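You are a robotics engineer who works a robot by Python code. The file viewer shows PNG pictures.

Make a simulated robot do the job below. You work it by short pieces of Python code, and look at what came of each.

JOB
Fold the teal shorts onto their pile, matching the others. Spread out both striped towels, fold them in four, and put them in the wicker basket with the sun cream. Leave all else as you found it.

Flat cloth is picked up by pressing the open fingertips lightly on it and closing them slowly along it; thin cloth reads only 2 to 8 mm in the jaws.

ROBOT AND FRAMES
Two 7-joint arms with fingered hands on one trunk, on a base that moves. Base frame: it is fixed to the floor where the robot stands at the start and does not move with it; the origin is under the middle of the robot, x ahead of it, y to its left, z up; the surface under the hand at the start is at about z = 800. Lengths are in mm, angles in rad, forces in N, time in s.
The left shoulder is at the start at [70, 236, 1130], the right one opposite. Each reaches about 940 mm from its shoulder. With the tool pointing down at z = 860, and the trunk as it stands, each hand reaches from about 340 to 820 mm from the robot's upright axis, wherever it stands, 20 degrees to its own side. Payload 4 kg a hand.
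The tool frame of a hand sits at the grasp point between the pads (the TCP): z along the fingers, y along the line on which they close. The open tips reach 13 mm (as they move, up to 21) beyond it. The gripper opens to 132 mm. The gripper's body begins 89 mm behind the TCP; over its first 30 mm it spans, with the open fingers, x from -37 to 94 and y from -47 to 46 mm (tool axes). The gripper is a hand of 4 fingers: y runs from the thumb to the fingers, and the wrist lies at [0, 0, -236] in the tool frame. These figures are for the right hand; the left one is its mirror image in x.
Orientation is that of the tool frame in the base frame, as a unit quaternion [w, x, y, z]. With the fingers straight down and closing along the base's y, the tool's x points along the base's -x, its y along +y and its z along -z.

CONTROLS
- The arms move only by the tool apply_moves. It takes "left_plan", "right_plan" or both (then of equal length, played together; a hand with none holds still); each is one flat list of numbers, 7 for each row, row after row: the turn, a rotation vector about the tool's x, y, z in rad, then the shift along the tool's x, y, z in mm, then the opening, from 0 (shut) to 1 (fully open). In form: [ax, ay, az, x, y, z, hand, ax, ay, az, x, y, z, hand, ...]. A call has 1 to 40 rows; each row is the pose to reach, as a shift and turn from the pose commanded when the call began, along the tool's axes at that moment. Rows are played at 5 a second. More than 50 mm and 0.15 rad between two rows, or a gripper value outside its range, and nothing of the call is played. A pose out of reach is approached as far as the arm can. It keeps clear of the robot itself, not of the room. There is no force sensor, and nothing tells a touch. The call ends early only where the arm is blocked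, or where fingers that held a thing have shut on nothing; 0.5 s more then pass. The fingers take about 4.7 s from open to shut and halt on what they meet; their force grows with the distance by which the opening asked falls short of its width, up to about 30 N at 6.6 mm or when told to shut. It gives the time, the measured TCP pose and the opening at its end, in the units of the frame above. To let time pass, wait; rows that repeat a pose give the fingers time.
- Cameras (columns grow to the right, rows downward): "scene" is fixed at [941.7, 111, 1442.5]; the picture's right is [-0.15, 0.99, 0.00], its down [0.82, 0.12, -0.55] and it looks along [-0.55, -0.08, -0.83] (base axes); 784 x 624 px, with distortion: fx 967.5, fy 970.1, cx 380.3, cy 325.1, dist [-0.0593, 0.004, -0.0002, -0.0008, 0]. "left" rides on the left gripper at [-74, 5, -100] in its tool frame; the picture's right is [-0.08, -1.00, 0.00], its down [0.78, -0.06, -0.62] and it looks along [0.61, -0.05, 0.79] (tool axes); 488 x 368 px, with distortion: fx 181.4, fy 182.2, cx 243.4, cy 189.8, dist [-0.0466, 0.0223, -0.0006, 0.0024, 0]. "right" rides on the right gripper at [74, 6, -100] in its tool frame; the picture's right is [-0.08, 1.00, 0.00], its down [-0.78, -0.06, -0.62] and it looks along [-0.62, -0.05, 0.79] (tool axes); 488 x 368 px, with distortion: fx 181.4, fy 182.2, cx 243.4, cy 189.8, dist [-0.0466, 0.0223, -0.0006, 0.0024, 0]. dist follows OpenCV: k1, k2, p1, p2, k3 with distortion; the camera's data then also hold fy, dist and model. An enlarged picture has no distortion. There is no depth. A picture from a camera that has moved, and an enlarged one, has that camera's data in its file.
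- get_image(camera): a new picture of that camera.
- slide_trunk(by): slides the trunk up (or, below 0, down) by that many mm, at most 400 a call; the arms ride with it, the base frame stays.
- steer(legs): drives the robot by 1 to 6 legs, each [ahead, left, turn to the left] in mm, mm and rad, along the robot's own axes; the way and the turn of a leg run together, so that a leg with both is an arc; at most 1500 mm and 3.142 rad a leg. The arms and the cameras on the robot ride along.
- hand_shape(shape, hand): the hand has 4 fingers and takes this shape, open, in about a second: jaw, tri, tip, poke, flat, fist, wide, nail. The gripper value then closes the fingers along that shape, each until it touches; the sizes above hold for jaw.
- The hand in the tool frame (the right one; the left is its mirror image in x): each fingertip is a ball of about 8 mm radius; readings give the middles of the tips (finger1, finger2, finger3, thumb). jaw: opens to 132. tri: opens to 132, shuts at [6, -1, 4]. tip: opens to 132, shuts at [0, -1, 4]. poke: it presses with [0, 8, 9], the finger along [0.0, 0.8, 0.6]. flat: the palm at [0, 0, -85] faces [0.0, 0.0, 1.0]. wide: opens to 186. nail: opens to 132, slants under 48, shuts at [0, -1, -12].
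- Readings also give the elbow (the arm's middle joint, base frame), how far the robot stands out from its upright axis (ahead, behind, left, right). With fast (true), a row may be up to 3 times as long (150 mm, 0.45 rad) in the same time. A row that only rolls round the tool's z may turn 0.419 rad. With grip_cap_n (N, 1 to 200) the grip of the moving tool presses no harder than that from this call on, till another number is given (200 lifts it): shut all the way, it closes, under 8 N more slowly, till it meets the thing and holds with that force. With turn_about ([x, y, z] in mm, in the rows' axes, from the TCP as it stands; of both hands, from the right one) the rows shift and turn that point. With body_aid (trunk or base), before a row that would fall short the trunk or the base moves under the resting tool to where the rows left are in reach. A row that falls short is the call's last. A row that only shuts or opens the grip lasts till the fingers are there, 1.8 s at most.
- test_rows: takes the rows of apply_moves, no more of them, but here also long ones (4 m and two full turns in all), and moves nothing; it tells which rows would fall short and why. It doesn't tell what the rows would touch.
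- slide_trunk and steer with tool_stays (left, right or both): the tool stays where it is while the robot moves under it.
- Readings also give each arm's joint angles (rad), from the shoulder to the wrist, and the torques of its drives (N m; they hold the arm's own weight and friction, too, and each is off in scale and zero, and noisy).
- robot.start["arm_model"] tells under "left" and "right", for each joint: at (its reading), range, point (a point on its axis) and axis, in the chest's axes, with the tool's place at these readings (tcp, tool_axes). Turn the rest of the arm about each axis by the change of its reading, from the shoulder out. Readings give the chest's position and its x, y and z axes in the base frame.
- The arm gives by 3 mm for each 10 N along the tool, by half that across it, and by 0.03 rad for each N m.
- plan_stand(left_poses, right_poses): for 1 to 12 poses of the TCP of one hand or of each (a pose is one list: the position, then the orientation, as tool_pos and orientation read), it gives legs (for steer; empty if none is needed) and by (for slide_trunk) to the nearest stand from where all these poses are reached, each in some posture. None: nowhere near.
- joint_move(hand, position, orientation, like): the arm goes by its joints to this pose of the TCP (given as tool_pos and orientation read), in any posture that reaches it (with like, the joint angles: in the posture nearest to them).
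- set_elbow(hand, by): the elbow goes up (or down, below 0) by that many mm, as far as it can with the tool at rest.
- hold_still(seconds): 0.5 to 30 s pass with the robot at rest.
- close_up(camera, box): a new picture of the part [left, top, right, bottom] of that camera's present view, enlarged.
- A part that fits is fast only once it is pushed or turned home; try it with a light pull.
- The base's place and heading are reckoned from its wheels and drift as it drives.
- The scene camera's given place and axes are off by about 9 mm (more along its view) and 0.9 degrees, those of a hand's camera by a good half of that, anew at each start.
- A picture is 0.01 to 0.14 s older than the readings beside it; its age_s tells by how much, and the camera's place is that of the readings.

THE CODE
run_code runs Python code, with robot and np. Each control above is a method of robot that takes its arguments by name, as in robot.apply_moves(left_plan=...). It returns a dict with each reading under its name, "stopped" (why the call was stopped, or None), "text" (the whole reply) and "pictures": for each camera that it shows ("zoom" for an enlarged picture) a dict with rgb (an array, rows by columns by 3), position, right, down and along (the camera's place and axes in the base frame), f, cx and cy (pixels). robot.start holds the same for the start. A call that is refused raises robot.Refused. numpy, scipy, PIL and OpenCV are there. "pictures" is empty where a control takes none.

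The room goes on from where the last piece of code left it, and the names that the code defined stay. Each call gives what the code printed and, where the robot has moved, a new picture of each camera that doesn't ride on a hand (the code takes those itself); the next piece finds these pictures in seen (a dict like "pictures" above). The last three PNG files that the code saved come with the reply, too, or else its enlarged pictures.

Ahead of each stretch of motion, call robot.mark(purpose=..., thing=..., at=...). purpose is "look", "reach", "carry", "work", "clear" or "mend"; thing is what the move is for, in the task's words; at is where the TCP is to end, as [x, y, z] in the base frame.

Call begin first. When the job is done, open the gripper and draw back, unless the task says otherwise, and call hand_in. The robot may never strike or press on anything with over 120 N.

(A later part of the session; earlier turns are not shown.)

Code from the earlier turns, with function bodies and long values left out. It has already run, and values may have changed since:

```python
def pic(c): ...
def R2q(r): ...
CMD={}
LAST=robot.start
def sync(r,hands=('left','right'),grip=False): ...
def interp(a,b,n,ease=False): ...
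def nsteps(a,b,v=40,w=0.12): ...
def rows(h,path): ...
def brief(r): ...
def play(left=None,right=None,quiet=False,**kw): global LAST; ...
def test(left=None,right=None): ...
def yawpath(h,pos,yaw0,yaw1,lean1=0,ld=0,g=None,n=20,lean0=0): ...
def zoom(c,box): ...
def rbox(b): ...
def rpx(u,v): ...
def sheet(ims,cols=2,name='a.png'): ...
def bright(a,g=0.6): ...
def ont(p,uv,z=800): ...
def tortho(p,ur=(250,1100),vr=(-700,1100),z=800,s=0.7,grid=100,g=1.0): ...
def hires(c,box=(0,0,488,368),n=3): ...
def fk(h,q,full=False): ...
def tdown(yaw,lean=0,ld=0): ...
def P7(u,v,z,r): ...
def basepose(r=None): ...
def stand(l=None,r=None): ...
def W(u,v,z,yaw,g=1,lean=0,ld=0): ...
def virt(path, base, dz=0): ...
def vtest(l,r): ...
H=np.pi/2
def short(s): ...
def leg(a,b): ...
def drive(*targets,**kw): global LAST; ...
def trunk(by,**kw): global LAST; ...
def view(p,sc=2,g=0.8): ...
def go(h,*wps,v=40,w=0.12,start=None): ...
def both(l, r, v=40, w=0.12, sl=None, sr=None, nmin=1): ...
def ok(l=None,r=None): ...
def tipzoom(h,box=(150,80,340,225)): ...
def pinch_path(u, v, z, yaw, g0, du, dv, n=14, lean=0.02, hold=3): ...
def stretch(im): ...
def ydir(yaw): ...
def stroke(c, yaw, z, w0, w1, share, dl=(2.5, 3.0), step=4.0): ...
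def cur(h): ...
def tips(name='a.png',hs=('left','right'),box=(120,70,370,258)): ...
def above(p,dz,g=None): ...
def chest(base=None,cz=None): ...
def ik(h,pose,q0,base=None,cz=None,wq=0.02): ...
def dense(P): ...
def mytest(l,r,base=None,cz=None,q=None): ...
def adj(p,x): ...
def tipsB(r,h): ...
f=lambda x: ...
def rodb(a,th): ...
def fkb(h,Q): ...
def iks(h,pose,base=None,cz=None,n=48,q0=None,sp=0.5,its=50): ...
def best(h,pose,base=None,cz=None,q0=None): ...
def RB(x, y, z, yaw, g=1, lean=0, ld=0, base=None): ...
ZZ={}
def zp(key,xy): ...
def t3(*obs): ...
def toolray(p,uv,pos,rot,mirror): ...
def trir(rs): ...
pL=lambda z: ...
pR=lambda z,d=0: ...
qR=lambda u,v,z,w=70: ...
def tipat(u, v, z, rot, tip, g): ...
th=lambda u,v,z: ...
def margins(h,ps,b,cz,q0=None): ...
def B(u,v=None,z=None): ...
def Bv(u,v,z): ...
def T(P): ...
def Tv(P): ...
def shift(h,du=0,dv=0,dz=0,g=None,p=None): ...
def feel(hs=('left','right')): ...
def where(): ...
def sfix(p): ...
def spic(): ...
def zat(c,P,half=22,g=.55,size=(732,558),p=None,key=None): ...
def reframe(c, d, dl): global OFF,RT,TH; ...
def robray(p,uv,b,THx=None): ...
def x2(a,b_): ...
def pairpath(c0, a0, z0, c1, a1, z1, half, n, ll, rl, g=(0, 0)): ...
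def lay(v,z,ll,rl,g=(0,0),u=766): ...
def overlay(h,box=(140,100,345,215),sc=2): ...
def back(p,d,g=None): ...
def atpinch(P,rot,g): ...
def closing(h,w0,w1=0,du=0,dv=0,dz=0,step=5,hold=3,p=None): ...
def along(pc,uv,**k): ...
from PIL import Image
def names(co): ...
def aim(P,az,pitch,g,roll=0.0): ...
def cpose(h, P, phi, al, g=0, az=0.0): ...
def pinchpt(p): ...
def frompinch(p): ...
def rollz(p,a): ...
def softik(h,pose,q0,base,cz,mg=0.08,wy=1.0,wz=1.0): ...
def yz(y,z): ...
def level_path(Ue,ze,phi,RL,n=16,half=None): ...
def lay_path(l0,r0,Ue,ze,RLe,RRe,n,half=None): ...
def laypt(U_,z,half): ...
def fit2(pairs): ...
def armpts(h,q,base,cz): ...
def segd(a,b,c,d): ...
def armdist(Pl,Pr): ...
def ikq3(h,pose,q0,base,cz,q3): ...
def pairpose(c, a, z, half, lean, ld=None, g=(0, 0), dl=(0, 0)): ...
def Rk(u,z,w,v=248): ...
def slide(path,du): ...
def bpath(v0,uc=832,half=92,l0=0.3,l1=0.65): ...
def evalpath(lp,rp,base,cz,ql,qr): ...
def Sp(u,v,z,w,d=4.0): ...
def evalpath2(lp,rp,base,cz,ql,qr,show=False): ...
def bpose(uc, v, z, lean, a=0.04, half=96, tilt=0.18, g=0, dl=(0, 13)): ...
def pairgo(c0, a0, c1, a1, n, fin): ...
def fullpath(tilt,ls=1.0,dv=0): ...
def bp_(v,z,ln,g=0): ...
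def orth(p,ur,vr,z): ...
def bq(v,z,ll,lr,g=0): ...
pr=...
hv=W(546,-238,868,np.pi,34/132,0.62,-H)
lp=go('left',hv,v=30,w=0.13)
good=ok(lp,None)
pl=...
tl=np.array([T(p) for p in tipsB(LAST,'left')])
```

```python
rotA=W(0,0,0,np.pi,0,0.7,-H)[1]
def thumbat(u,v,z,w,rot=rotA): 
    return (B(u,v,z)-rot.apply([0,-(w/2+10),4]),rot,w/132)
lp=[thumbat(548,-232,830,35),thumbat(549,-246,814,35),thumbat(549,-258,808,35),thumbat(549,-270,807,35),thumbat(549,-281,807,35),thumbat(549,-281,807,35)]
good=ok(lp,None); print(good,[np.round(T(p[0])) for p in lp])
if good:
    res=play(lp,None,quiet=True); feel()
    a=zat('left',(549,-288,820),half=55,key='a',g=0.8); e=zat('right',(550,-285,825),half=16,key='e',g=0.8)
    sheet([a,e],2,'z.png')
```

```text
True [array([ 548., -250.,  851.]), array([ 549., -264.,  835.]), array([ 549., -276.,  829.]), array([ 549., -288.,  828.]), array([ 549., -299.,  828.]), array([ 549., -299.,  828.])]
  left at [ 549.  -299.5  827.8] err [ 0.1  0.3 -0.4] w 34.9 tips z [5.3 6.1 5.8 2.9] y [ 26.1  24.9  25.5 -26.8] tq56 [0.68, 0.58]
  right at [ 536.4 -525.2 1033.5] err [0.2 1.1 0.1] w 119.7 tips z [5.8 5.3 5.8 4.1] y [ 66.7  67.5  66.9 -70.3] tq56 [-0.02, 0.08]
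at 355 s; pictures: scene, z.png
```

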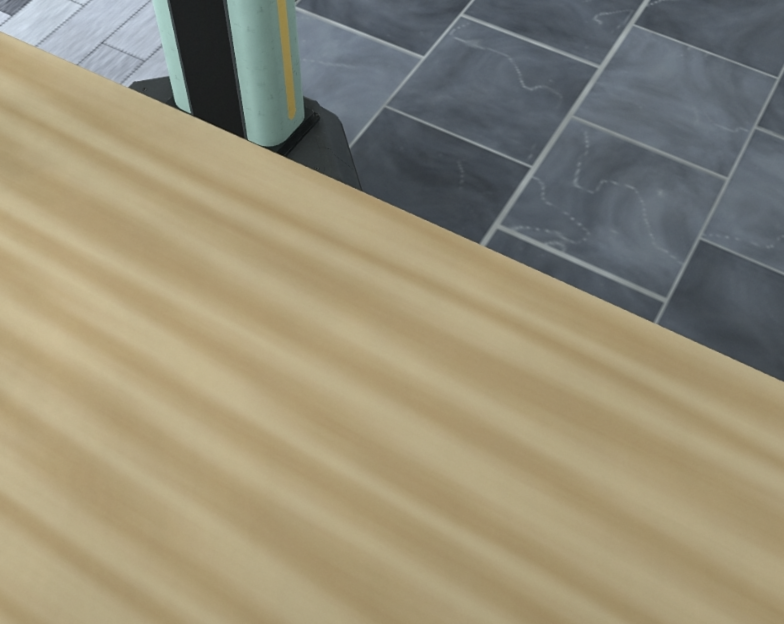

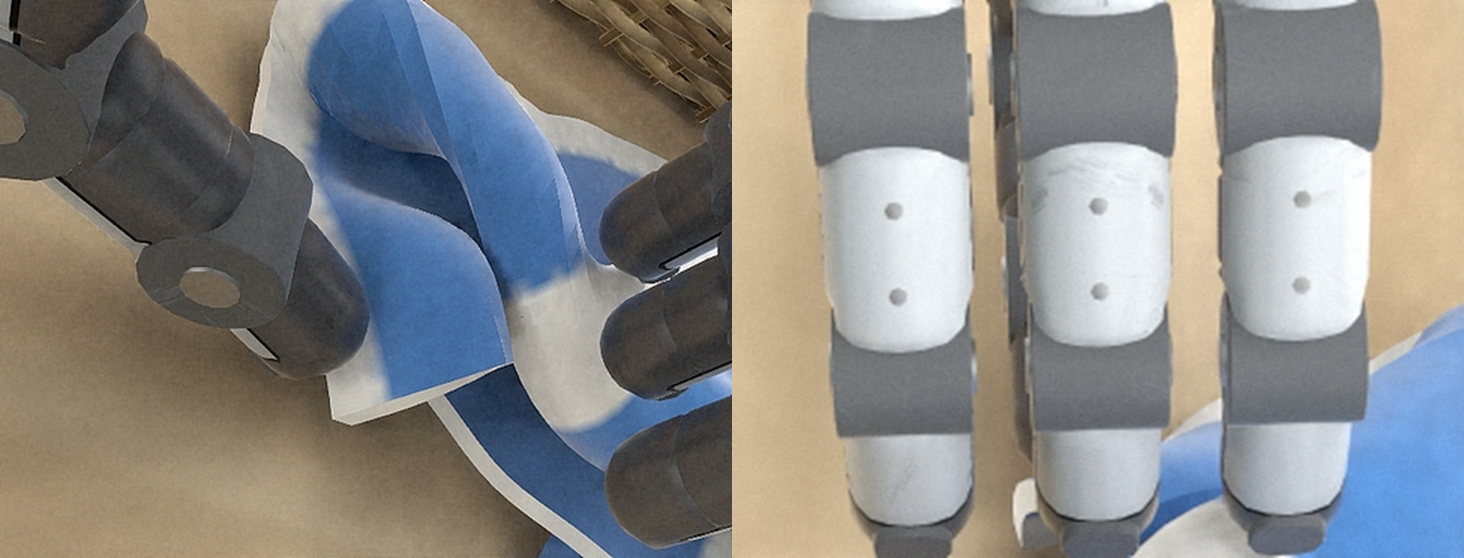

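```python
print('A',t3(('a0',(480,418)),('a',(333,418))))
print('edge',t3(('a0',(481,336)),('a',(390,400))))
print('fold',t3(('a0',(458,192)),('a',(512,362))))
print('under edge',t3(('a0',(435,186)),('a',(432,402))))
tl=np.array([T(p) for p in tipsB(LAST,'left')]); print(np.round(tl,1))
for z in (800,808,815,822): print(z,np.round(along(*zp('a',(333,418)),z=z),1),np.round(along(*zp('a',(310,318)),z=z),1))
pl=pic('left'); print(np.round(T(pl['position']))); view(pl,2).save('hands.png')
b=zat('left',(545,-278,808),half=22,key='b',g=0.7); b.save('z.png')
```

```text
A (array([ 533.5, -282.1,  809.8]), array([9.6, 9.6]))
edge (array([ 534.7, -288.5,  817.6]), array([6.9, 6.9]))
fold (array([ 540.3, -302. ,  829.7]), array([4.1, 4.1]))
under edge (array([ 547.7, -312.9,  802. ]), array([0.9, 0.9]))
[[ 526.1 -322.5  840.2]
 [ 549.2 -322.2  838.8]
 [ 572.2 -322.5  839.3]
 [ 549.3 -280.5  807.9]]
800 [ 538.8 -297.7  800. ] [ 553.3 -290.5  800. ]
808 [ 534.  -293.5  808. ] [ 547.5 -286.8  808. ]
815 [ 529.8 -289.7  815. ] [ 542.4 -283.5  815. ]
822 [ 525.6 -285.9  822. ] [ 537.2 -280.2  822. ]
[ 474. -240.  908.]
at 355 s; pictures: hands.png, z.png
```

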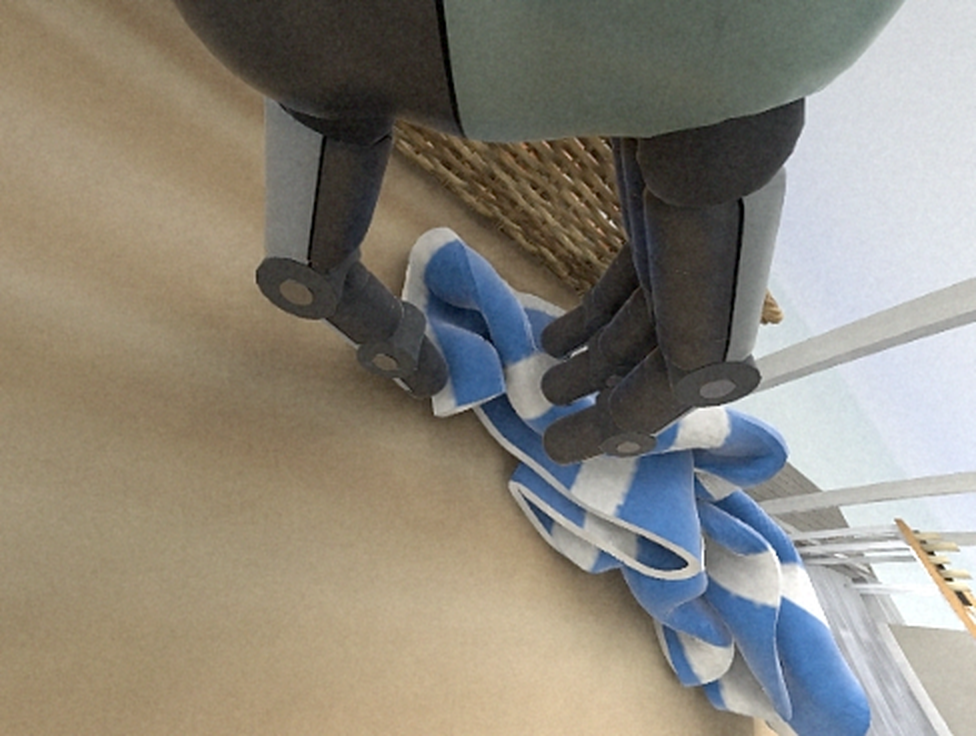

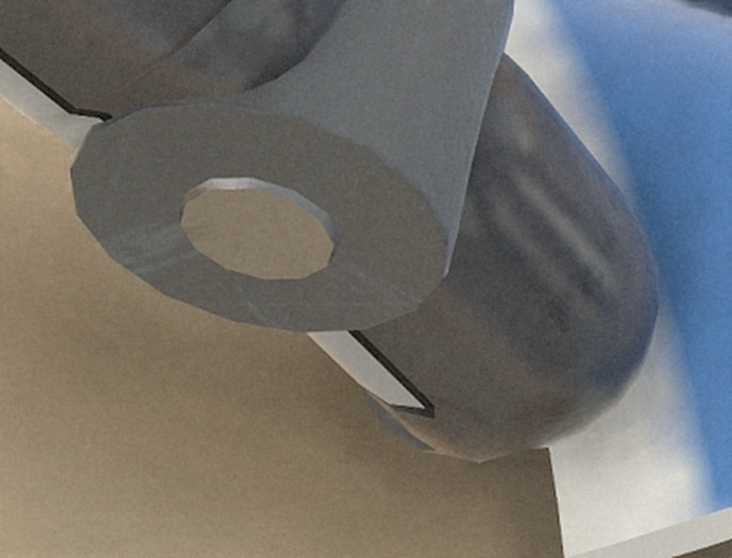

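```python
robot.mark(purpose="mend", thing="blue striped towel, first corner: the thumb pushed the flap down", at=list(B(525,-290,828)))
lp=[thumbat(547,-270,807,35),thumbat(540,-258,807,35),thumbat(528,-256,806.5,35),thumbat(520,-262,806,35)]
res=play(lp,None,quiet=True); feel(['left']) if False else None
ZZ['a1']=ZZ['a']
a=zat('left',(545,-285,815),half=40,key='a',g=0.8); e=zat('right',(550,-285,825),half=16,key='e',g=0.8)
sheet([a,e],2,'z.png')
```

```text
at 356 s; pictures: scene, z.png
```

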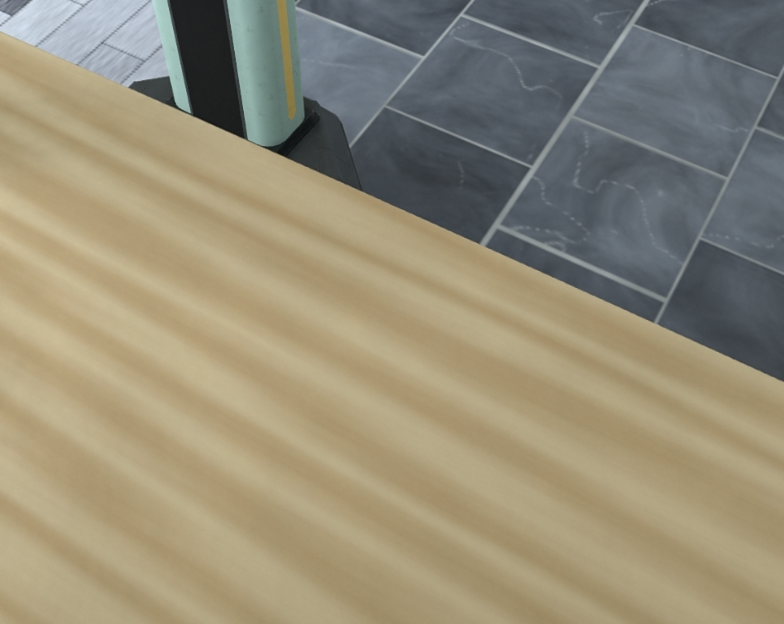

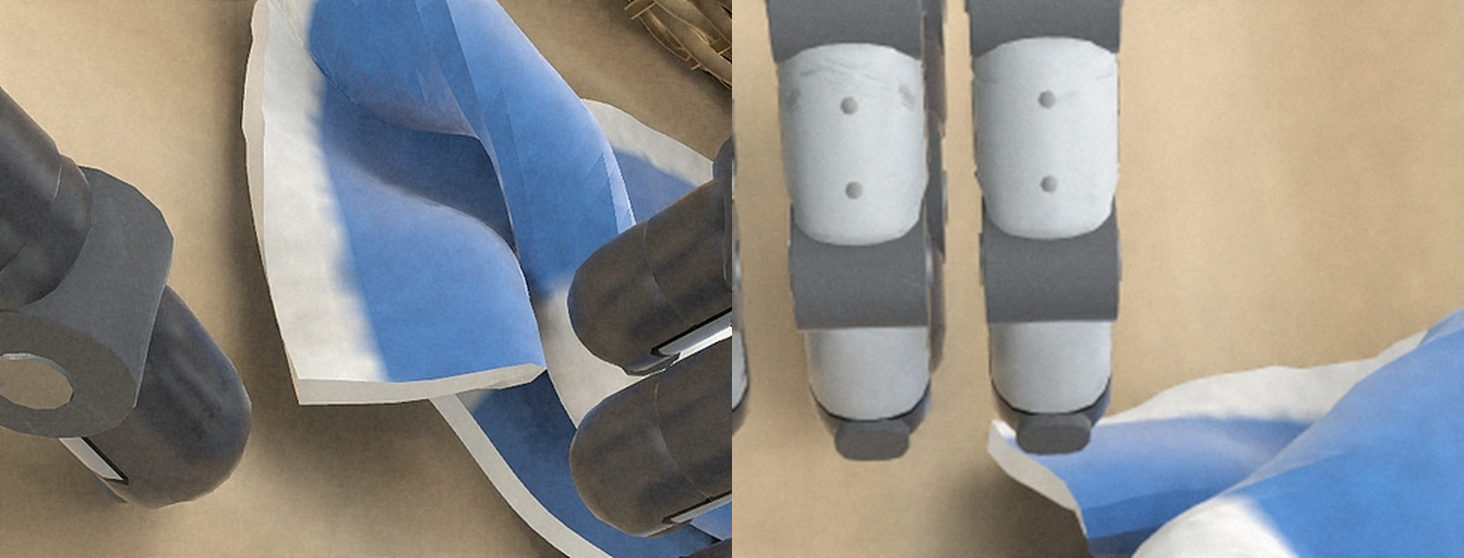

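```python
tl=np.array([T(p) for p in tipsB(LAST,'left')]); print(np.round(tl,1))
for xy in ((872-732,405),(1052-732,398)): print(np.round(along(*zp('e',xy),z=tl[1][2]),1))
for nm,pa,pe in (('A',(298,378),(995-732,420)),('mid',(385,383),(1020-732,448)),('fold',(535,365),(1082-732,510))):
  print(nm)
  for z in (804,808,812,816,820,824): print('  ',z,np.round(along(*zp('a',pa),z=z),1)[:2],np.round(along(*zp('e',pe),z=z)+[0.5,18,0],1)[:2])
print(t3(('a0',(435,186)),('a',(432,402))), t3(('a1',(432,402)),('a',(432,402))))
```

```text
[[ 497.1 -303.5  840. ]
 [ 520.2 -303.1  838.6]
 [ 543.2 -303.4  839.1]
 [ 520.3 -261.5  807.7]]
[ 519.4 -320.1  838.6]
[ 542.5 -320.1  838.6]
A
   804 [ 535.7 -284.7] [ 535.8 -273.4]
   808 [ 532.2 -282.2] [ 535.7 -277.2]
   812 [ 528.7 -279.8] [ 535.7 -280.9]
   816 [ 525.2 -277.3] [ 535.7 -284.6]
   820 [ 521.7 -274.8] [ 535.7 -288.3]
   824 [ 518.3 -272.4] [ 535.6 -292. ]
mid
   804 [ 542.  -297.7] [ 539.1 -279. ]
   808 [ 538.3 -294.8] [ 539.  -282.6]
   812 [ 534.6 -291.8] [ 539.  -286.3]
   816 [ 530.9 -288.9] [ 538.9 -289.9]
   820 [ 527.1 -285.9] [ 538.9 -293.6]
   824 [ 523.4 -282.9] [ 538.8 -297.2]
fold
   804 [ 560.1 -324.8] [ 547.3 -291. ]
   808 [ 555.7 -320.8] [ 547.1 -294.5]
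   812 [ 551.3 -316.8] [ 547. -298.]
   816 [ 546.9 -312.8] [ 546.8 -301.5]
   820 [ 542.4 -308.8] [ 546.6 -305. ]
   824 [ 538.  -304.8] [ 546.5 -308.5]
(array([ 548.7, -312.2,  798.3]), array([1.5, 1.5])) (array([ 556.6, -320.1,  789.6]), array([2.3, 2.3]))
at 356 s; pictures: none, as the robot has not moved
```

```python
ZZ['g0']=ZZ['g']; ZZ['c0']=ZZ['c']
robot.mark(purpose="reach", thing="blue striped towel, the standing corner", at=list(B(460,-548,830)))
hvR=aim((405,-558,872),0.2,0.62,46/132)
print(margins('right',[hvR,aim((460,-548,830),0.2,0.62,0)],basepose(),1344))
lp,rp=both([above(back(CMD['left'],30),20),W(520,-200,960,np.pi,0.4,0.5,-H)],[W(470,-545,960,2.5,0.55,0.5,0.3),hvR],v=30,w=0.13)
print(len(lp),np.round(mytest(lp,rp)[0],1)); good=ok(lp,rp)
if good:
    res=play(lp,rp,quiet=True); where()
    pr=pic('right'); pl=pic('left')
    a=zat('right',(462,-540,820),half=45,key='a',g=0.8)
    sheet([a,view(pr,2)],2,'z.png')
```

```text
[0.25, 0.28]
16 [  0. 115. 345. 325.]
right hand would fall short: row 14, 15, 16 (row 14: joint 3, 7 at its end (1 is at the shoulder); short by 14.0 mm and 0.122 rad; another posture of the arm reaches the last pose; with body_aid the robot looks for a place from which the rows are in reach)
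at 356 s; pictures: scene
```

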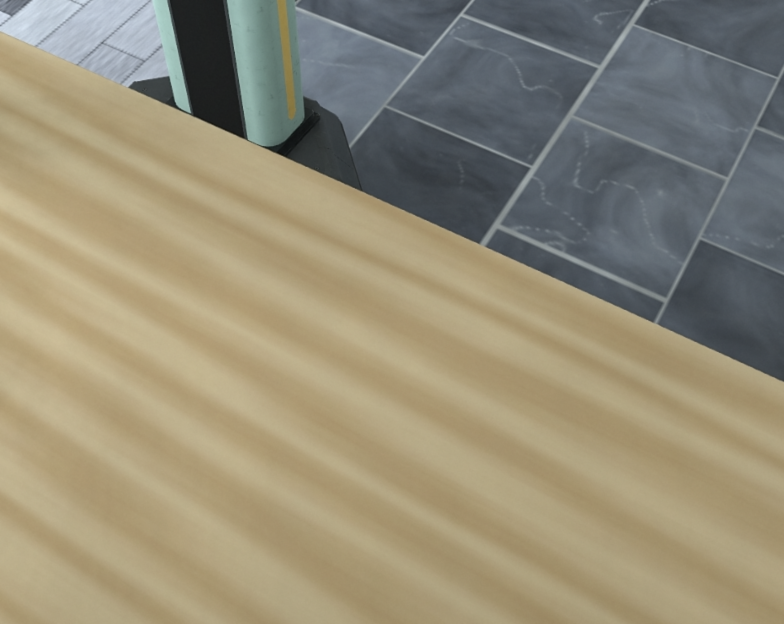

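```python
def tv(p): return np.round(Tv(p[1].apply([0,1,0])),2),np.round(Tv(p[1].apply([0,0,1])),2)
for rho in (0.5,-0.5): print(rho,tv(aim((0,0,0),0.2,0.7,0,rho)))
qr=np.array([1.07,0.372,-1.784,0.885,0.058,0.853,2.639])
for az,pit,rho in ((0.2,0.7,0.5),(0.3,0.7,0.6),(0.4,0.65,0.6),(0.3,0.55,0.6)):
  for sg in (1,-1):
    p=aim((460,-548,830),az,pit,0,sg*rho)
    if tv(p)[0][2]>0:
        o=[]
        for pp_ in (p,back(p,60)):
            q,pp,e,a=softik('right',pp_,qr,basepose(),1344,mg=0.05,wy=30,wz=30); o.append((round(e,1),round(a,2),np.round(q,2).tolist()))
        print(az,pit,sg*rho,o)
```

```text
0.5 (array([-0.13, -0.92, -0.37]), array([ 0.75,  0.15, -0.64]))
-0.5 (array([ 0.48, -0.8 ,  0.37]), array([ 0.75,  0.15, -0.64]))
0.2 0.7 -0.5 [(np.float64(0.0), 0.0, [0.72, 0.95, -1.94, 2.01, 0.73, -0.85, 2.11]), (np.float64(0.0), 0.0, [0.63, 1.03, -1.94, 2.2, 0.94, -0.86, 1.86])]
0.3 0.7 -0.6 [(np.float64(0.0), 0.0, [0.78, 0.99, -1.97, 2.01, 0.63, -0.75, 2.05]), (np.float64(0.0), 0.0, [0.72, 1.11, -1.99, 2.2, 0.77, -0.76, 1.86])]
0.4 0.65 -0.6 [(np.float64(0.0), 0.0, [0.76, 1.03, -1.97, 1.99, 0.62, -0.6, 2.0]), (np.float64(0.0), 0.0, [0.72, 1.16, -2.0, 2.17, 0.72, -0.59, 1.86])]
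0.3 0.55 -0.6 [(np.float64(0.0), 0.0, [0.6, 0.96, -1.9, 1.94, 0.87, -0.59, 1.86]), (np.float64(0.0), 0.0, [0.53, 1.06, -1.93, 2.11, 1.01, -0.56, 1.7])]
at 356 s; pictures: none, as the robot has not moved
```

```python
gD=aim((460,-548,830),0.28,0.68,44/132,-0.55)
hvR=back(gD,62)
lp,rp=both([above(back(CMD['left'],30),20),W(520,-225,915,np.pi,0.35,0.55,-H),W(520,-200,950,np.pi,0.4,0.5,-H)],[W(490,-545,990,0.3,0.7,0.15,0.2),W(455,-552,940,-0.95,0.5,0.45,0.25),hvR],v=30,w=0.14)
print(len(lp),np.round(mytest(lp,rp)[0],1)); good=ok(lp,rp)
if good:
    res=play(lp,rp,quiet=True); where()
    pr=pic('right'); pl=pic('left')
    a=zat('right',(462,-540,820),half=45,key='a',g=0.8)
    sheet([a,view(pr,2)],2,'z.png')
```

```text
31 [  0.   0. 352. 343.]
right hand would fall short: row 25, 26, 27, 28, 29, 30, 31 (row 25: joint 3, 7 at its end (1 is at the shoulder); short by 2.0 mm and 0.506 rad; another posture of the arm reaches the last pose; with body_aid the robot looks for a place from which the rows are in reach)
at 356 s; pictures: scene
```

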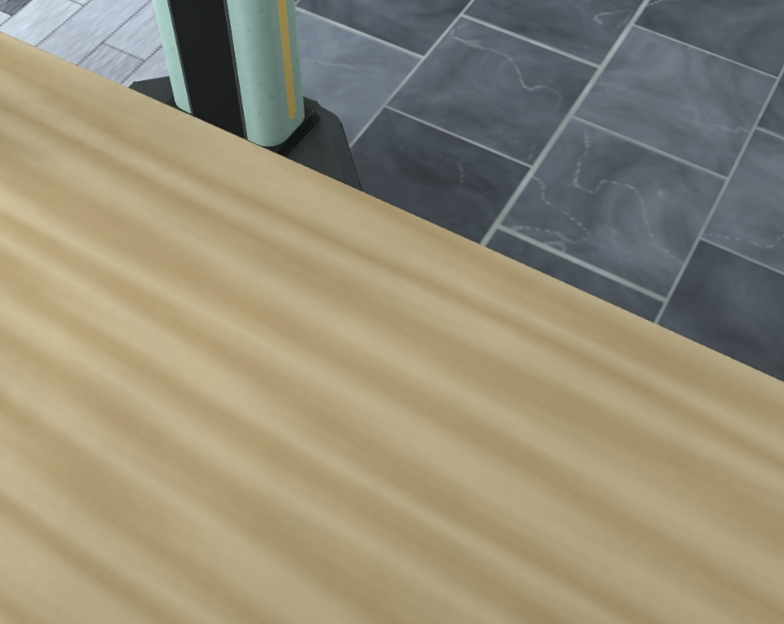

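```python
print([round((CMD['right'][1].inv()*p[1]).magnitude(),2) for p in rp])
if ok(lp[:17],rp[:17]):
    res=play(lp[:17],rp[:17],quiet=True)
    print(LAST['right_joint angles'])
    good=ok(lp[17:],rp[17:])
    if good:
        res=play(lp[17:],rp[17:],quiet=True); print(LAST['right_joint angles'])
    where()
    pr=pic('right'); pl=pic('left')
    a=zat('right',(462,-540,820),half=45,key='a',g=0.8)
    sheet([a,view(pr,2)],2,'z.png')
```

```text
[0.13, 0.26, 0.39, 0.52, 0.65, 0.79, 0.92, 1.05, 1.18, 1.31, 1.43, 1.56, 1.68, 1.81, 1.93, 2.06, 2.19, 2.31, 2.44, 2.57, 2.68, 2.8, 2.91, 3.03, 3.14, 3.03, 2.91, 2.79, 2.68, 2.56, 2.45]
[1.641, 0.901, -2.004, 2.224, -1.004, -0.483, 1.798]
[0.782, 1.065, -2.117, 2.203, 0.927, -0.77, 1.862]
left [ 520.6 -200.2  950.3] w 51.5 z axis [ 0.   -0.48 -0.88] y axis [ 0.   -0.88  0.48]
right [ 414.8 -562.3  869.4] w 44.0 z axis [ 0.75  0.21 -0.63] y axis [ 0.55 -0.73  0.41]
at 364 s; pictures: scene, z.png
```

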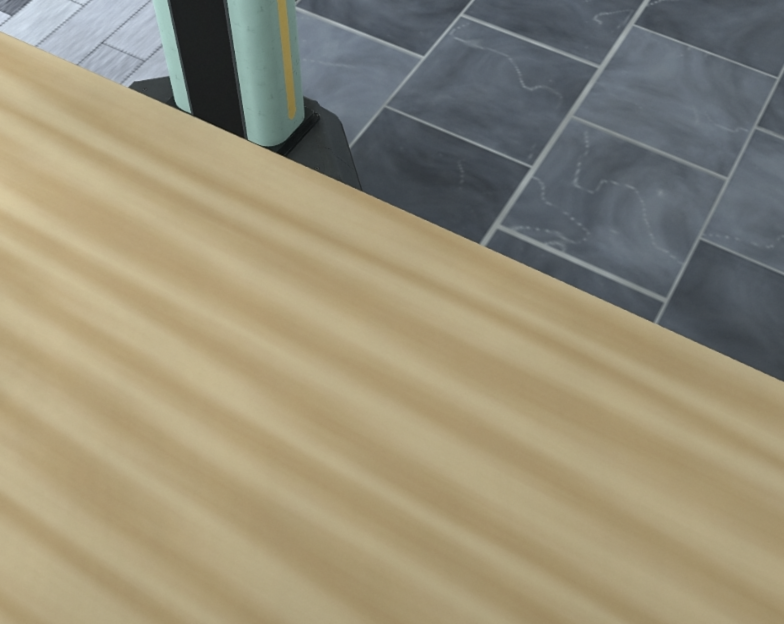

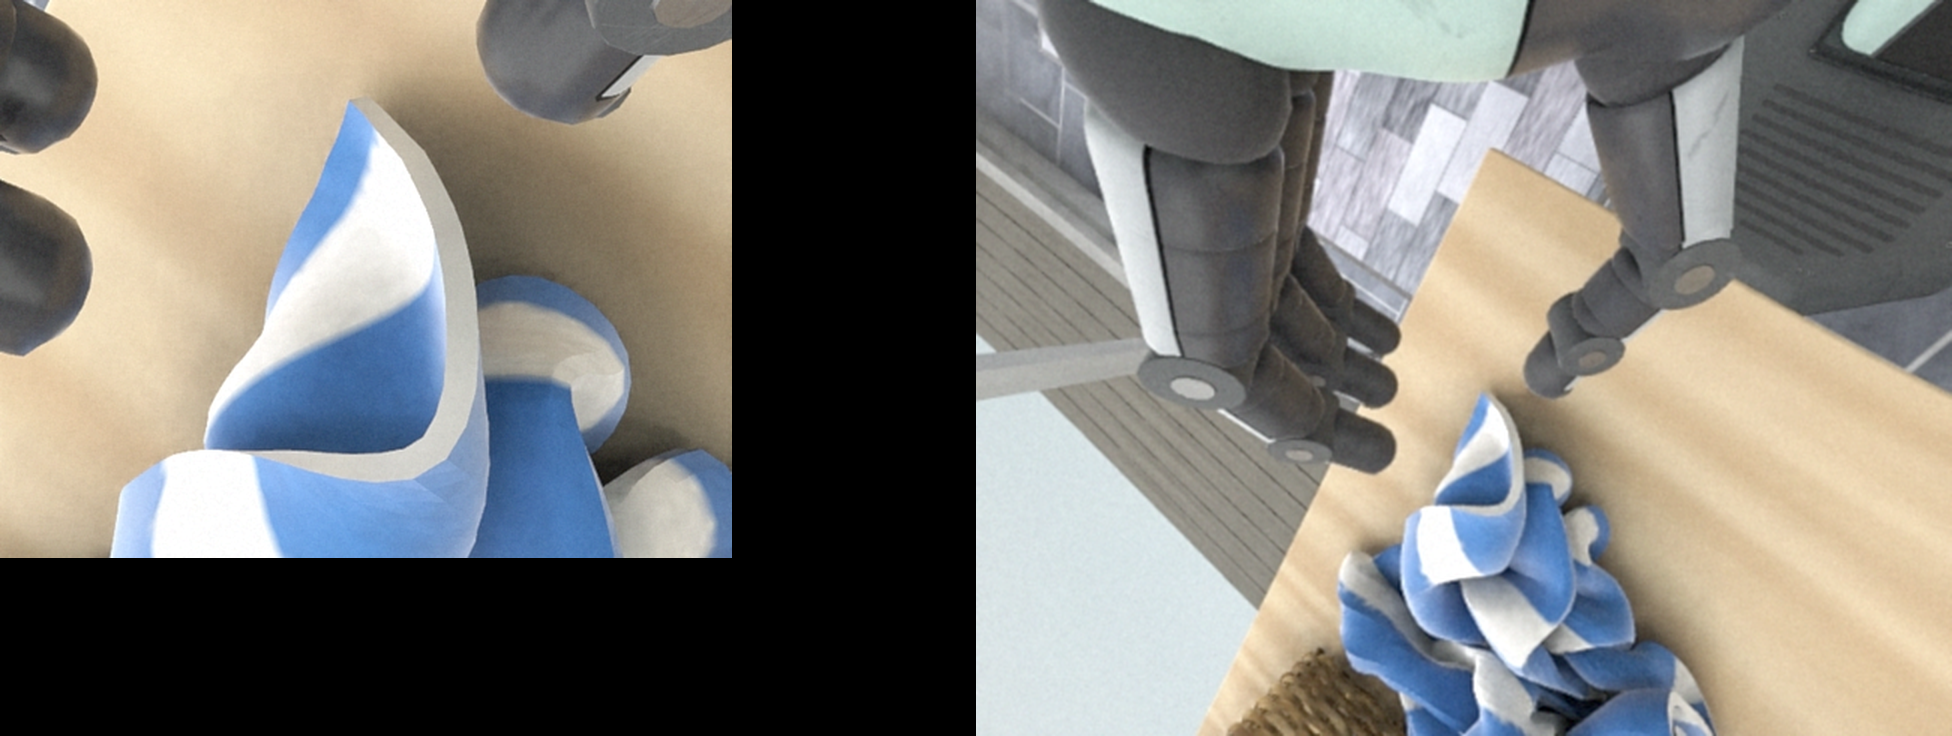

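```python
for nm,p0,p1 in [('D',(170,495),(351,101)),('s0',(162,429),(375,135)),('s1',(148,243),(433,278)),('loop',(210,42),(425,435)),('stripe5',(392,147),(255,457)),('hem mid',(450,432),(268,310)),('stripe mid',(262,205),(390,308))]:
    P,e=t3(('c0',p0),('a',p1)); print(nm,P,e,'tool',np.round(CMD['right'][1].inv().apply(B(*P)-CMD['right'][0]),1))
print(np.round(T(pr['position'])))
print('table corner',t3((pr,rpx(1490-976,150)),(ZZ.get('prT',None) or pr,rpx(1490-976,150))) if False else np.round(ont(pr,rpx(1490-976,150),800)))
```

```text
D [ 445.6 -560.6  803.8] [1. 1.] tool [-30.9  -9.4  65. ]
s0 [ 445.2 -553.7  809.7] [1.4 1.4] tool [-22.7 -12.3  62.5]
s1 [ 447.  -534.9  832.7] [3.5 3.5] tool [  5.5 -15.6  53.4]
loop [ 456.3 -520.8  852.6] [0. 0.] tool [ 31.3 -12.7  50.9]
stripe5 [ 478.6 -534.8  851.4] [1.5 1.5] tool [29.7  9.3 65.3]
hem mid [ 482.4 -553.3  813.2] [4.3 4.3] tool [-6.3  9.4 88.2]
stripe mid [ 458.8 -533.7  828.3] [0.2 0.2] tool [  7.7 -11.8  65.2]
[ 370. -540.  983.]
table corner [[ 343. -625.  800.]]
at 364 s; pictures: none, as the robot has not moved
```

```python
c0=CMD['right']
gD=(c0[0]+c0[1].apply([4,-7,68]),c0[1],40/132)
print(np.round(T(gD[0]),1))
rp=[(c0[0]+c0[1].apply([3*min(1,s*2)+1*s,-7*min(1,s*2),68*s]),c0[1],(44-4*s)/132) for s in (0.3,0.58,0.8,0.94,1.0)]
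res=play(None,rp,quiet=True); feel()
a=zat('right',tuple(T(gD[0])),half=60,key='a',g=0.8); a.save('z.png')
```

```text
[ 462.1 -539.   826. ]
  left at [ 520. -200.  950.] err [ 0.3  0.1 -0.1] w 51.5 tips z [5.3 5.5 6.1 3.2] y [ 33.4  34.6  33.4 -35. ] tq56 [0.74, 0.37]
  right at [ 462.1 -539.   826. ] err [ 0.6 -0.4  0.2] w 39.1 tips z [5.9 5.6 4.7 4.2] y [ 28.   27.7  27.8 -29.9] tq56 [1.23, 0.52]
at 365 s; pictures: scene, z.png
```

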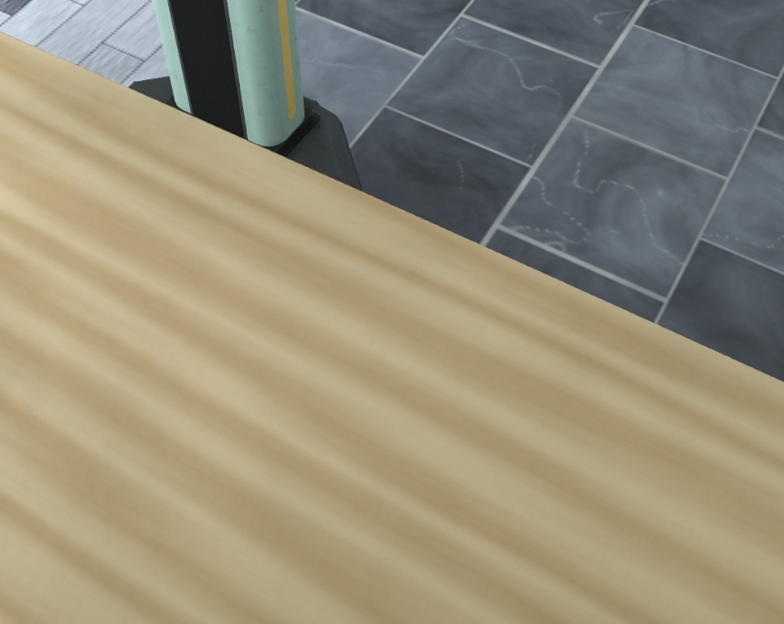

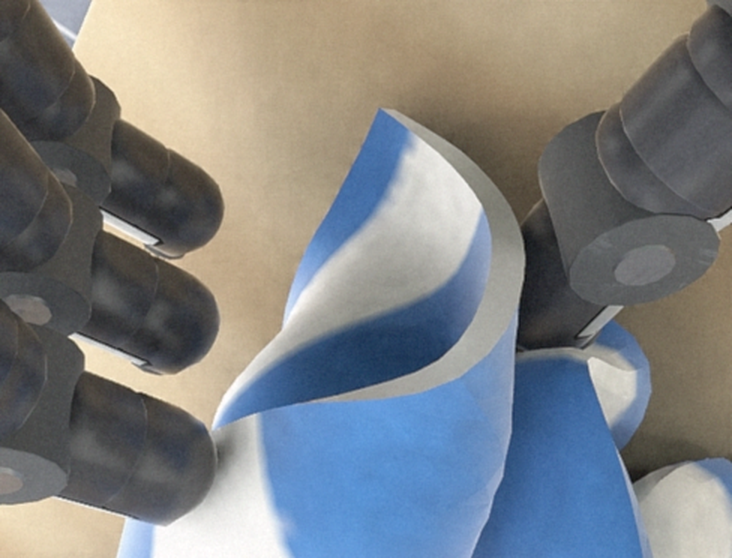

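```python
rp=closing('right',40,0,step=6,p=gD)
rp=[(p[0]+p[1].apply([0,-3*min(1,(i+1)/6),0]),p[1],p[2]) for i,p in enumerate(rp)]
res=play(None,rp,quiet=True); feel()
a=zat('right',tuple(T(gD[0])),half=50,key='a',g=0.8); b=zat('left',tuple(T(gD[0])),half=12,key='b',g=0.8); sheet([a,b],2,'z.png')
```

```text
left at [ 520. -200.  950.] err [ 0.2 -0.   0. ] w 51.5 tips z [5.3 5.5 6.1 3.2] y [ 33.4  34.6  33.4 -35. ] tq56 [0.77, 0.25]
  right at [ 460.5 -536.8  824.8] err [ 0.5 -1.1  0.2] w 4.6 tips z [2.9 5.  2.9 1.6] y [ 5.1 14.3  6.1 -5.4] tq56 [1.22, 0.55]
at 368 s; pictures: scene, z.png
```

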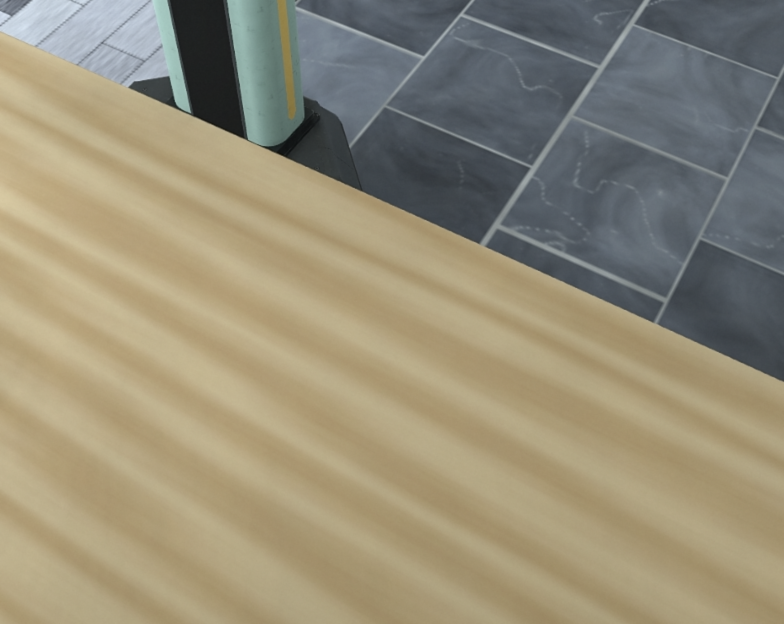

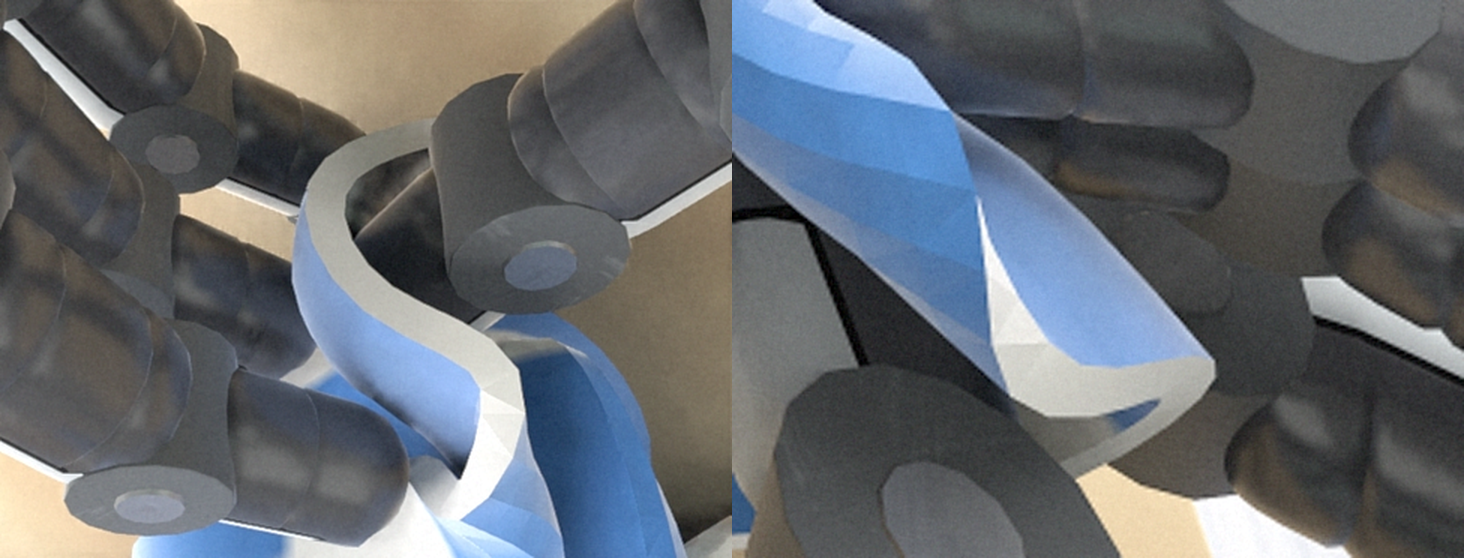

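```python
robot.mark(purpose="work", thing="blue striped towel: lift it by one corner to spread it", at=list(B(560,-490,1450)))
c0=CMD['right']
w1=(c0[0]+Bv(0,0,50),c0[1],0)
w2=W(500,-520,1080,-1.35,0,0.7,0.0)
w3=W(560,-490,1450,-0.45,0,0.9,-0.45)
rp=go('right',w1,w2,w3,v=32,w=0.1)
print(len(rp),margins('right',[w3],basepose(),1344)); good=ok(None,rp)
if good:
    res=play(None,rp[:9],quiet=True); where()
    pr=pic('right'); pl=pic('left')
    sheet([view(pl,2),view(pr,2)],2,'hands.png')
```

```text
25 [0.08]
right hand would fall short: row 15, 16, 17, 18, 19, 20, 21, 22, 23, 24, 25 (row 15: joint 6 at its end (1 is at the shoulder); short by 16.0 mm and 0.052 rad; another posture of the arm reaches the last pose; with body_aid the robot looks for a place from which the rows are in reach)
at 368 s; pictures: scene
```

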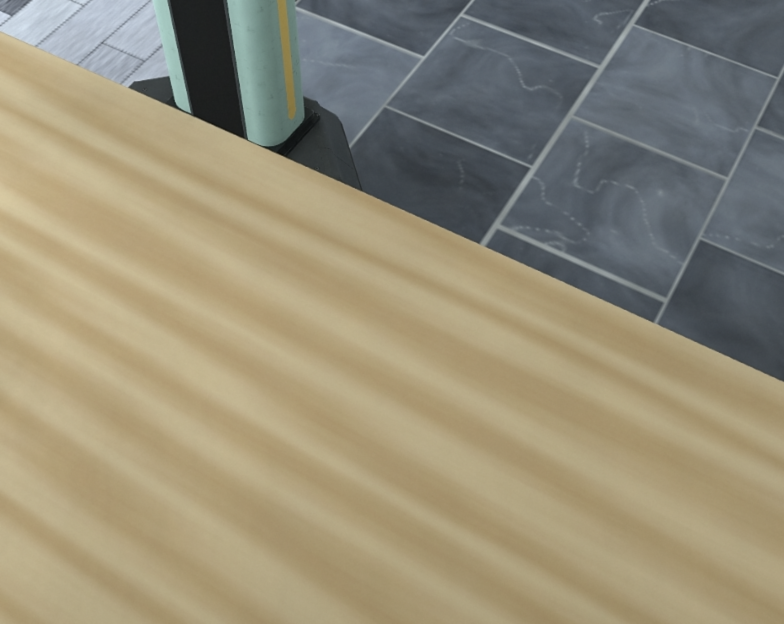

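```python
w2=W(505,-520,1080,-1.35,0,0.55,0.2)
for w3a in [(550,-490,1440,-0.3,0,0.75,-0.15),(550,-490,1440,-0.3,0,0.65,0.0),(550,-500,1440,-0.3,0,0.5,0.1)]:
    w3=W(*w3a); rp=go('right',w1,w2,w3,v=32,w=0.1); good=ok(None,rp); print(w3a,len(rp),good)
    if good: break
if good:
    res=play(None,rp[:10],quiet=True); where()
    pr=pic('right'); pl=pic('left')
    sheet([view(pl,2),view(pr,2)],2,'hands.png')
```

```text
(550, -490, 1440, -0.3, 0, 0.75, -0.15) 25 True
left [ 520.1 -200.4  950.1] w 51.5 z axis [ 0.   -0.48 -0.88] y axis [ 0.   -0.88  0.48]
right [ 493.6 -525.4 1024.6] w 1.7 z axis [ 0.57  0.17 -0.8 ] y axis [ 0.82 -0.08  0.57]
at 371 s; pictures: scene, hands.png
```

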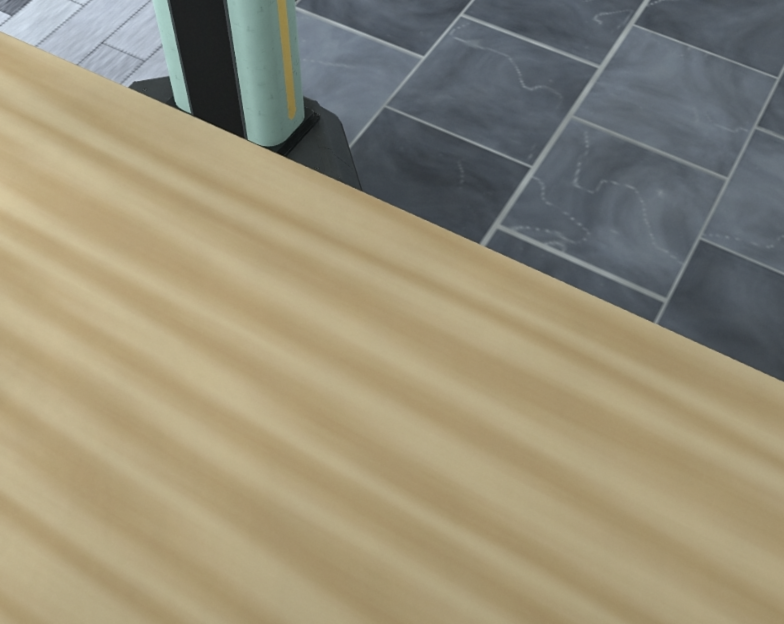

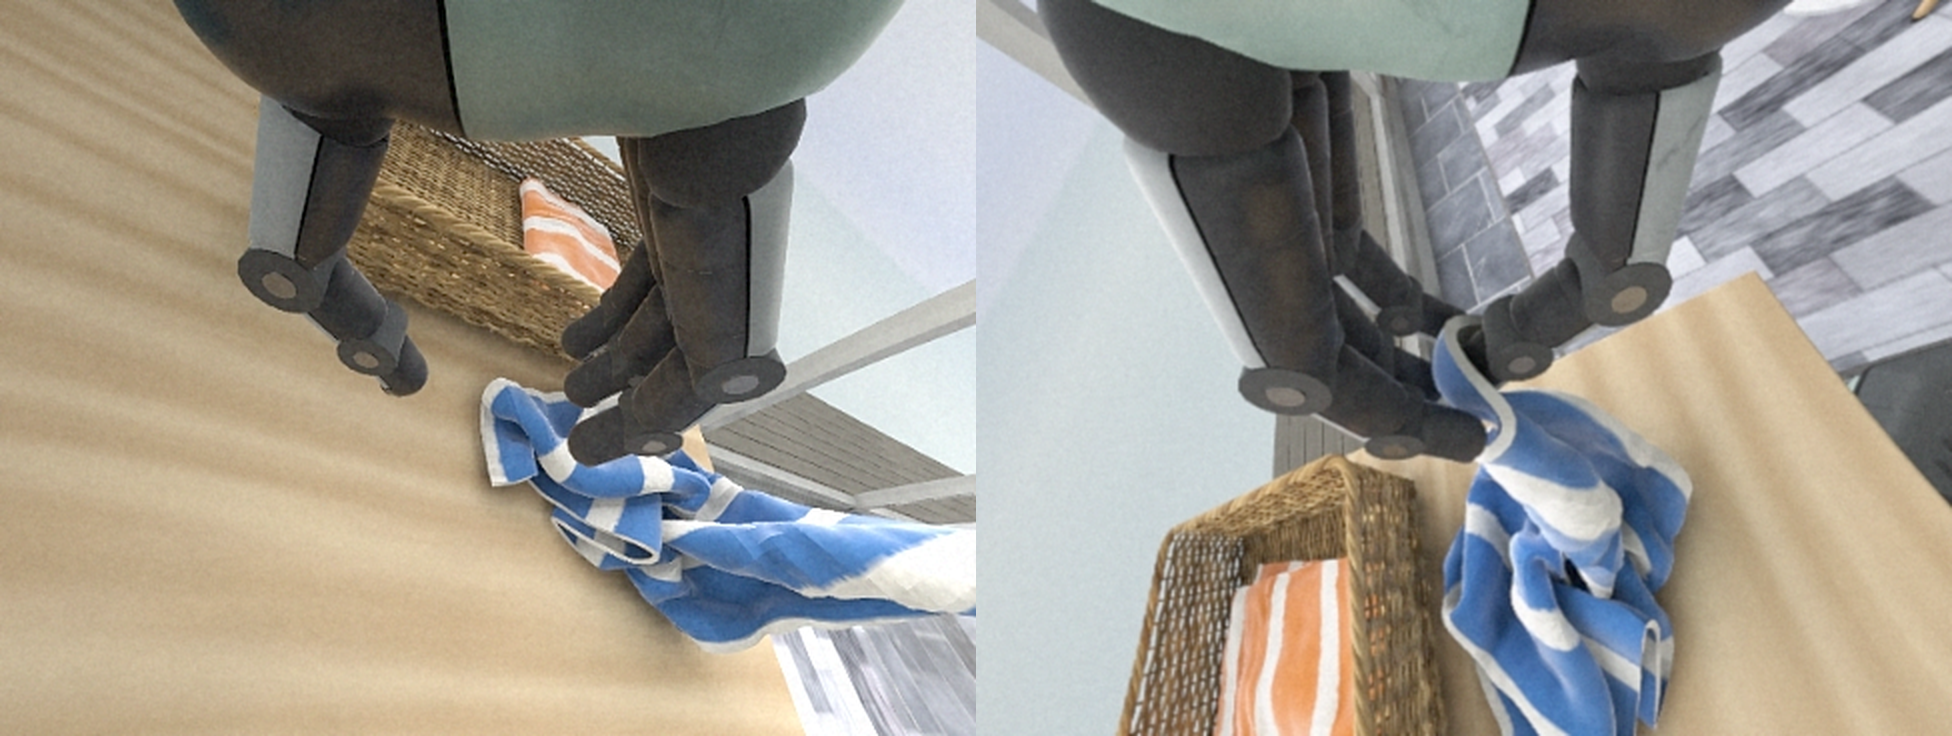

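```python
res=play(None,rp[10:],quiet=True)
print([l for l in LAST['text'].split('\n') if 'reach' in l or 'short' in l])
trunk(105); where()
pr=pic('right'); pl=pic('left')
sheet([view(pl,2),view(pr,2)],2,'hands.png')
```

```text
[]
chest [-131.9, -349.1, 1447.6] None
left [ 521.4 -199.3 1053.8] w 51.5 z axis [ 0.   -0.48 -0.88] y axis [ 0.01 -0.88  0.48]
right [ 550.1 -490.3 1544.2] w 0.0 z axis [ 0.67 -0.1  -0.73] y axis [0.26 0.96 0.11]
at 378 s; pictures: scene, hands.png
```

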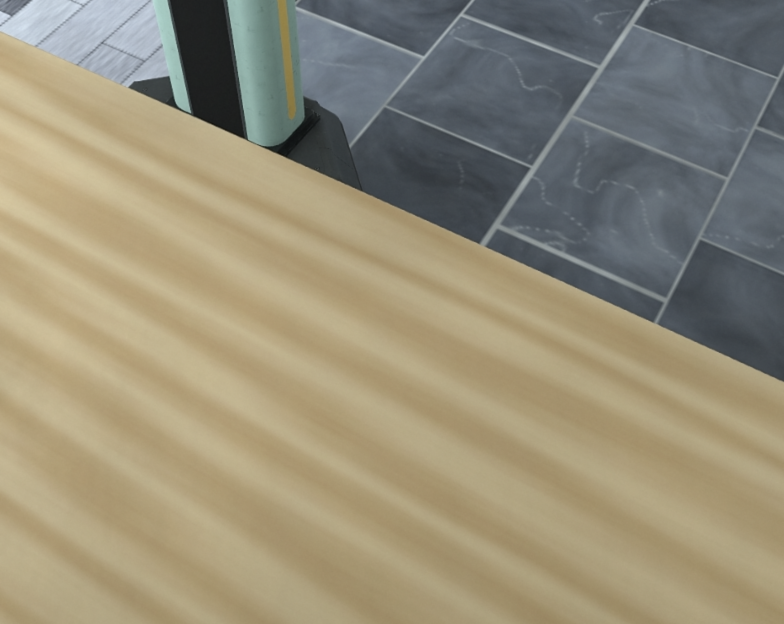

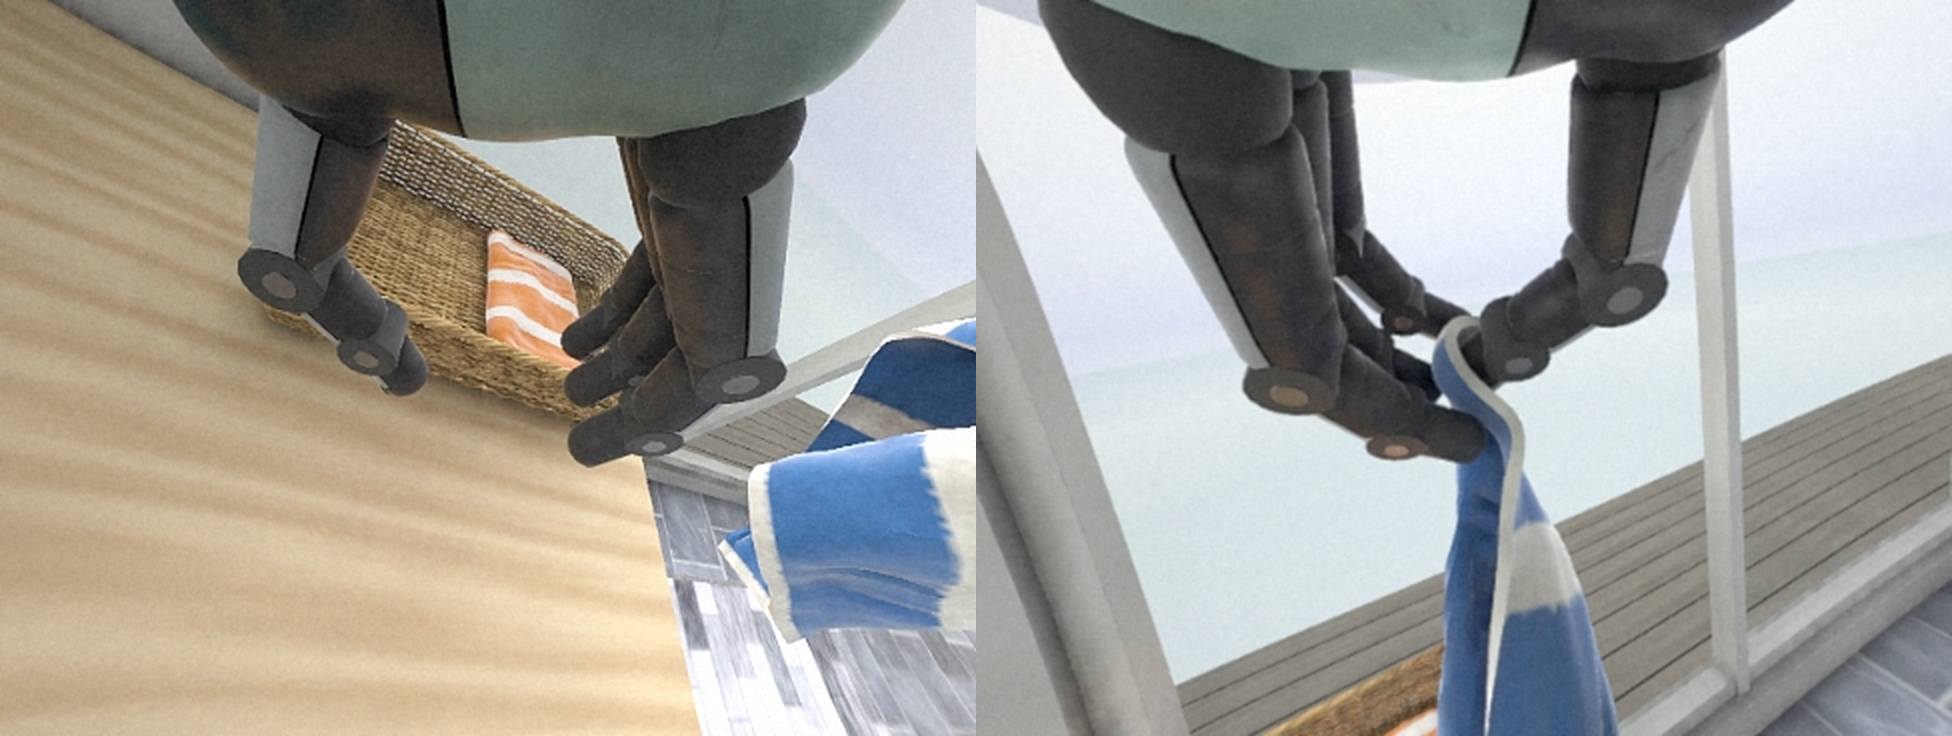

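```python
where()
```

```text
left [ 521.4 -199.3 1053.8] w 51.5 z axis [ 0.   -0.48 -0.88] y axis [ 0.01 -0.88  0.48]
right [ 550.1 -490.3 1544.2] w 0.0 z axis [ 0.67 -0.1  -0.73] y axis [0.26 0.96 0.11]
at 378 s; pictures: none, as the robot has not moved
```

```python
s=spic(); Image.fromarray(s['rgb']).save('s.png')
sheet([view(pic('left')),view(pic('right'))],2,'a.png')
print(np.round(LAST['left_joint angles'],2),np.round(LAST['right_joint angles'],2),basepose())
```

```text
[ 1.39  0.86 -1.66  1.66 -1.    0.22  0.79] [ 2.8   0.39 -2.04  1.88 -1.3   0.33  1.69] [ -14.67077606 -370.73874238    0.025     ]
at 382 s; pictures: s.png, a.png
```

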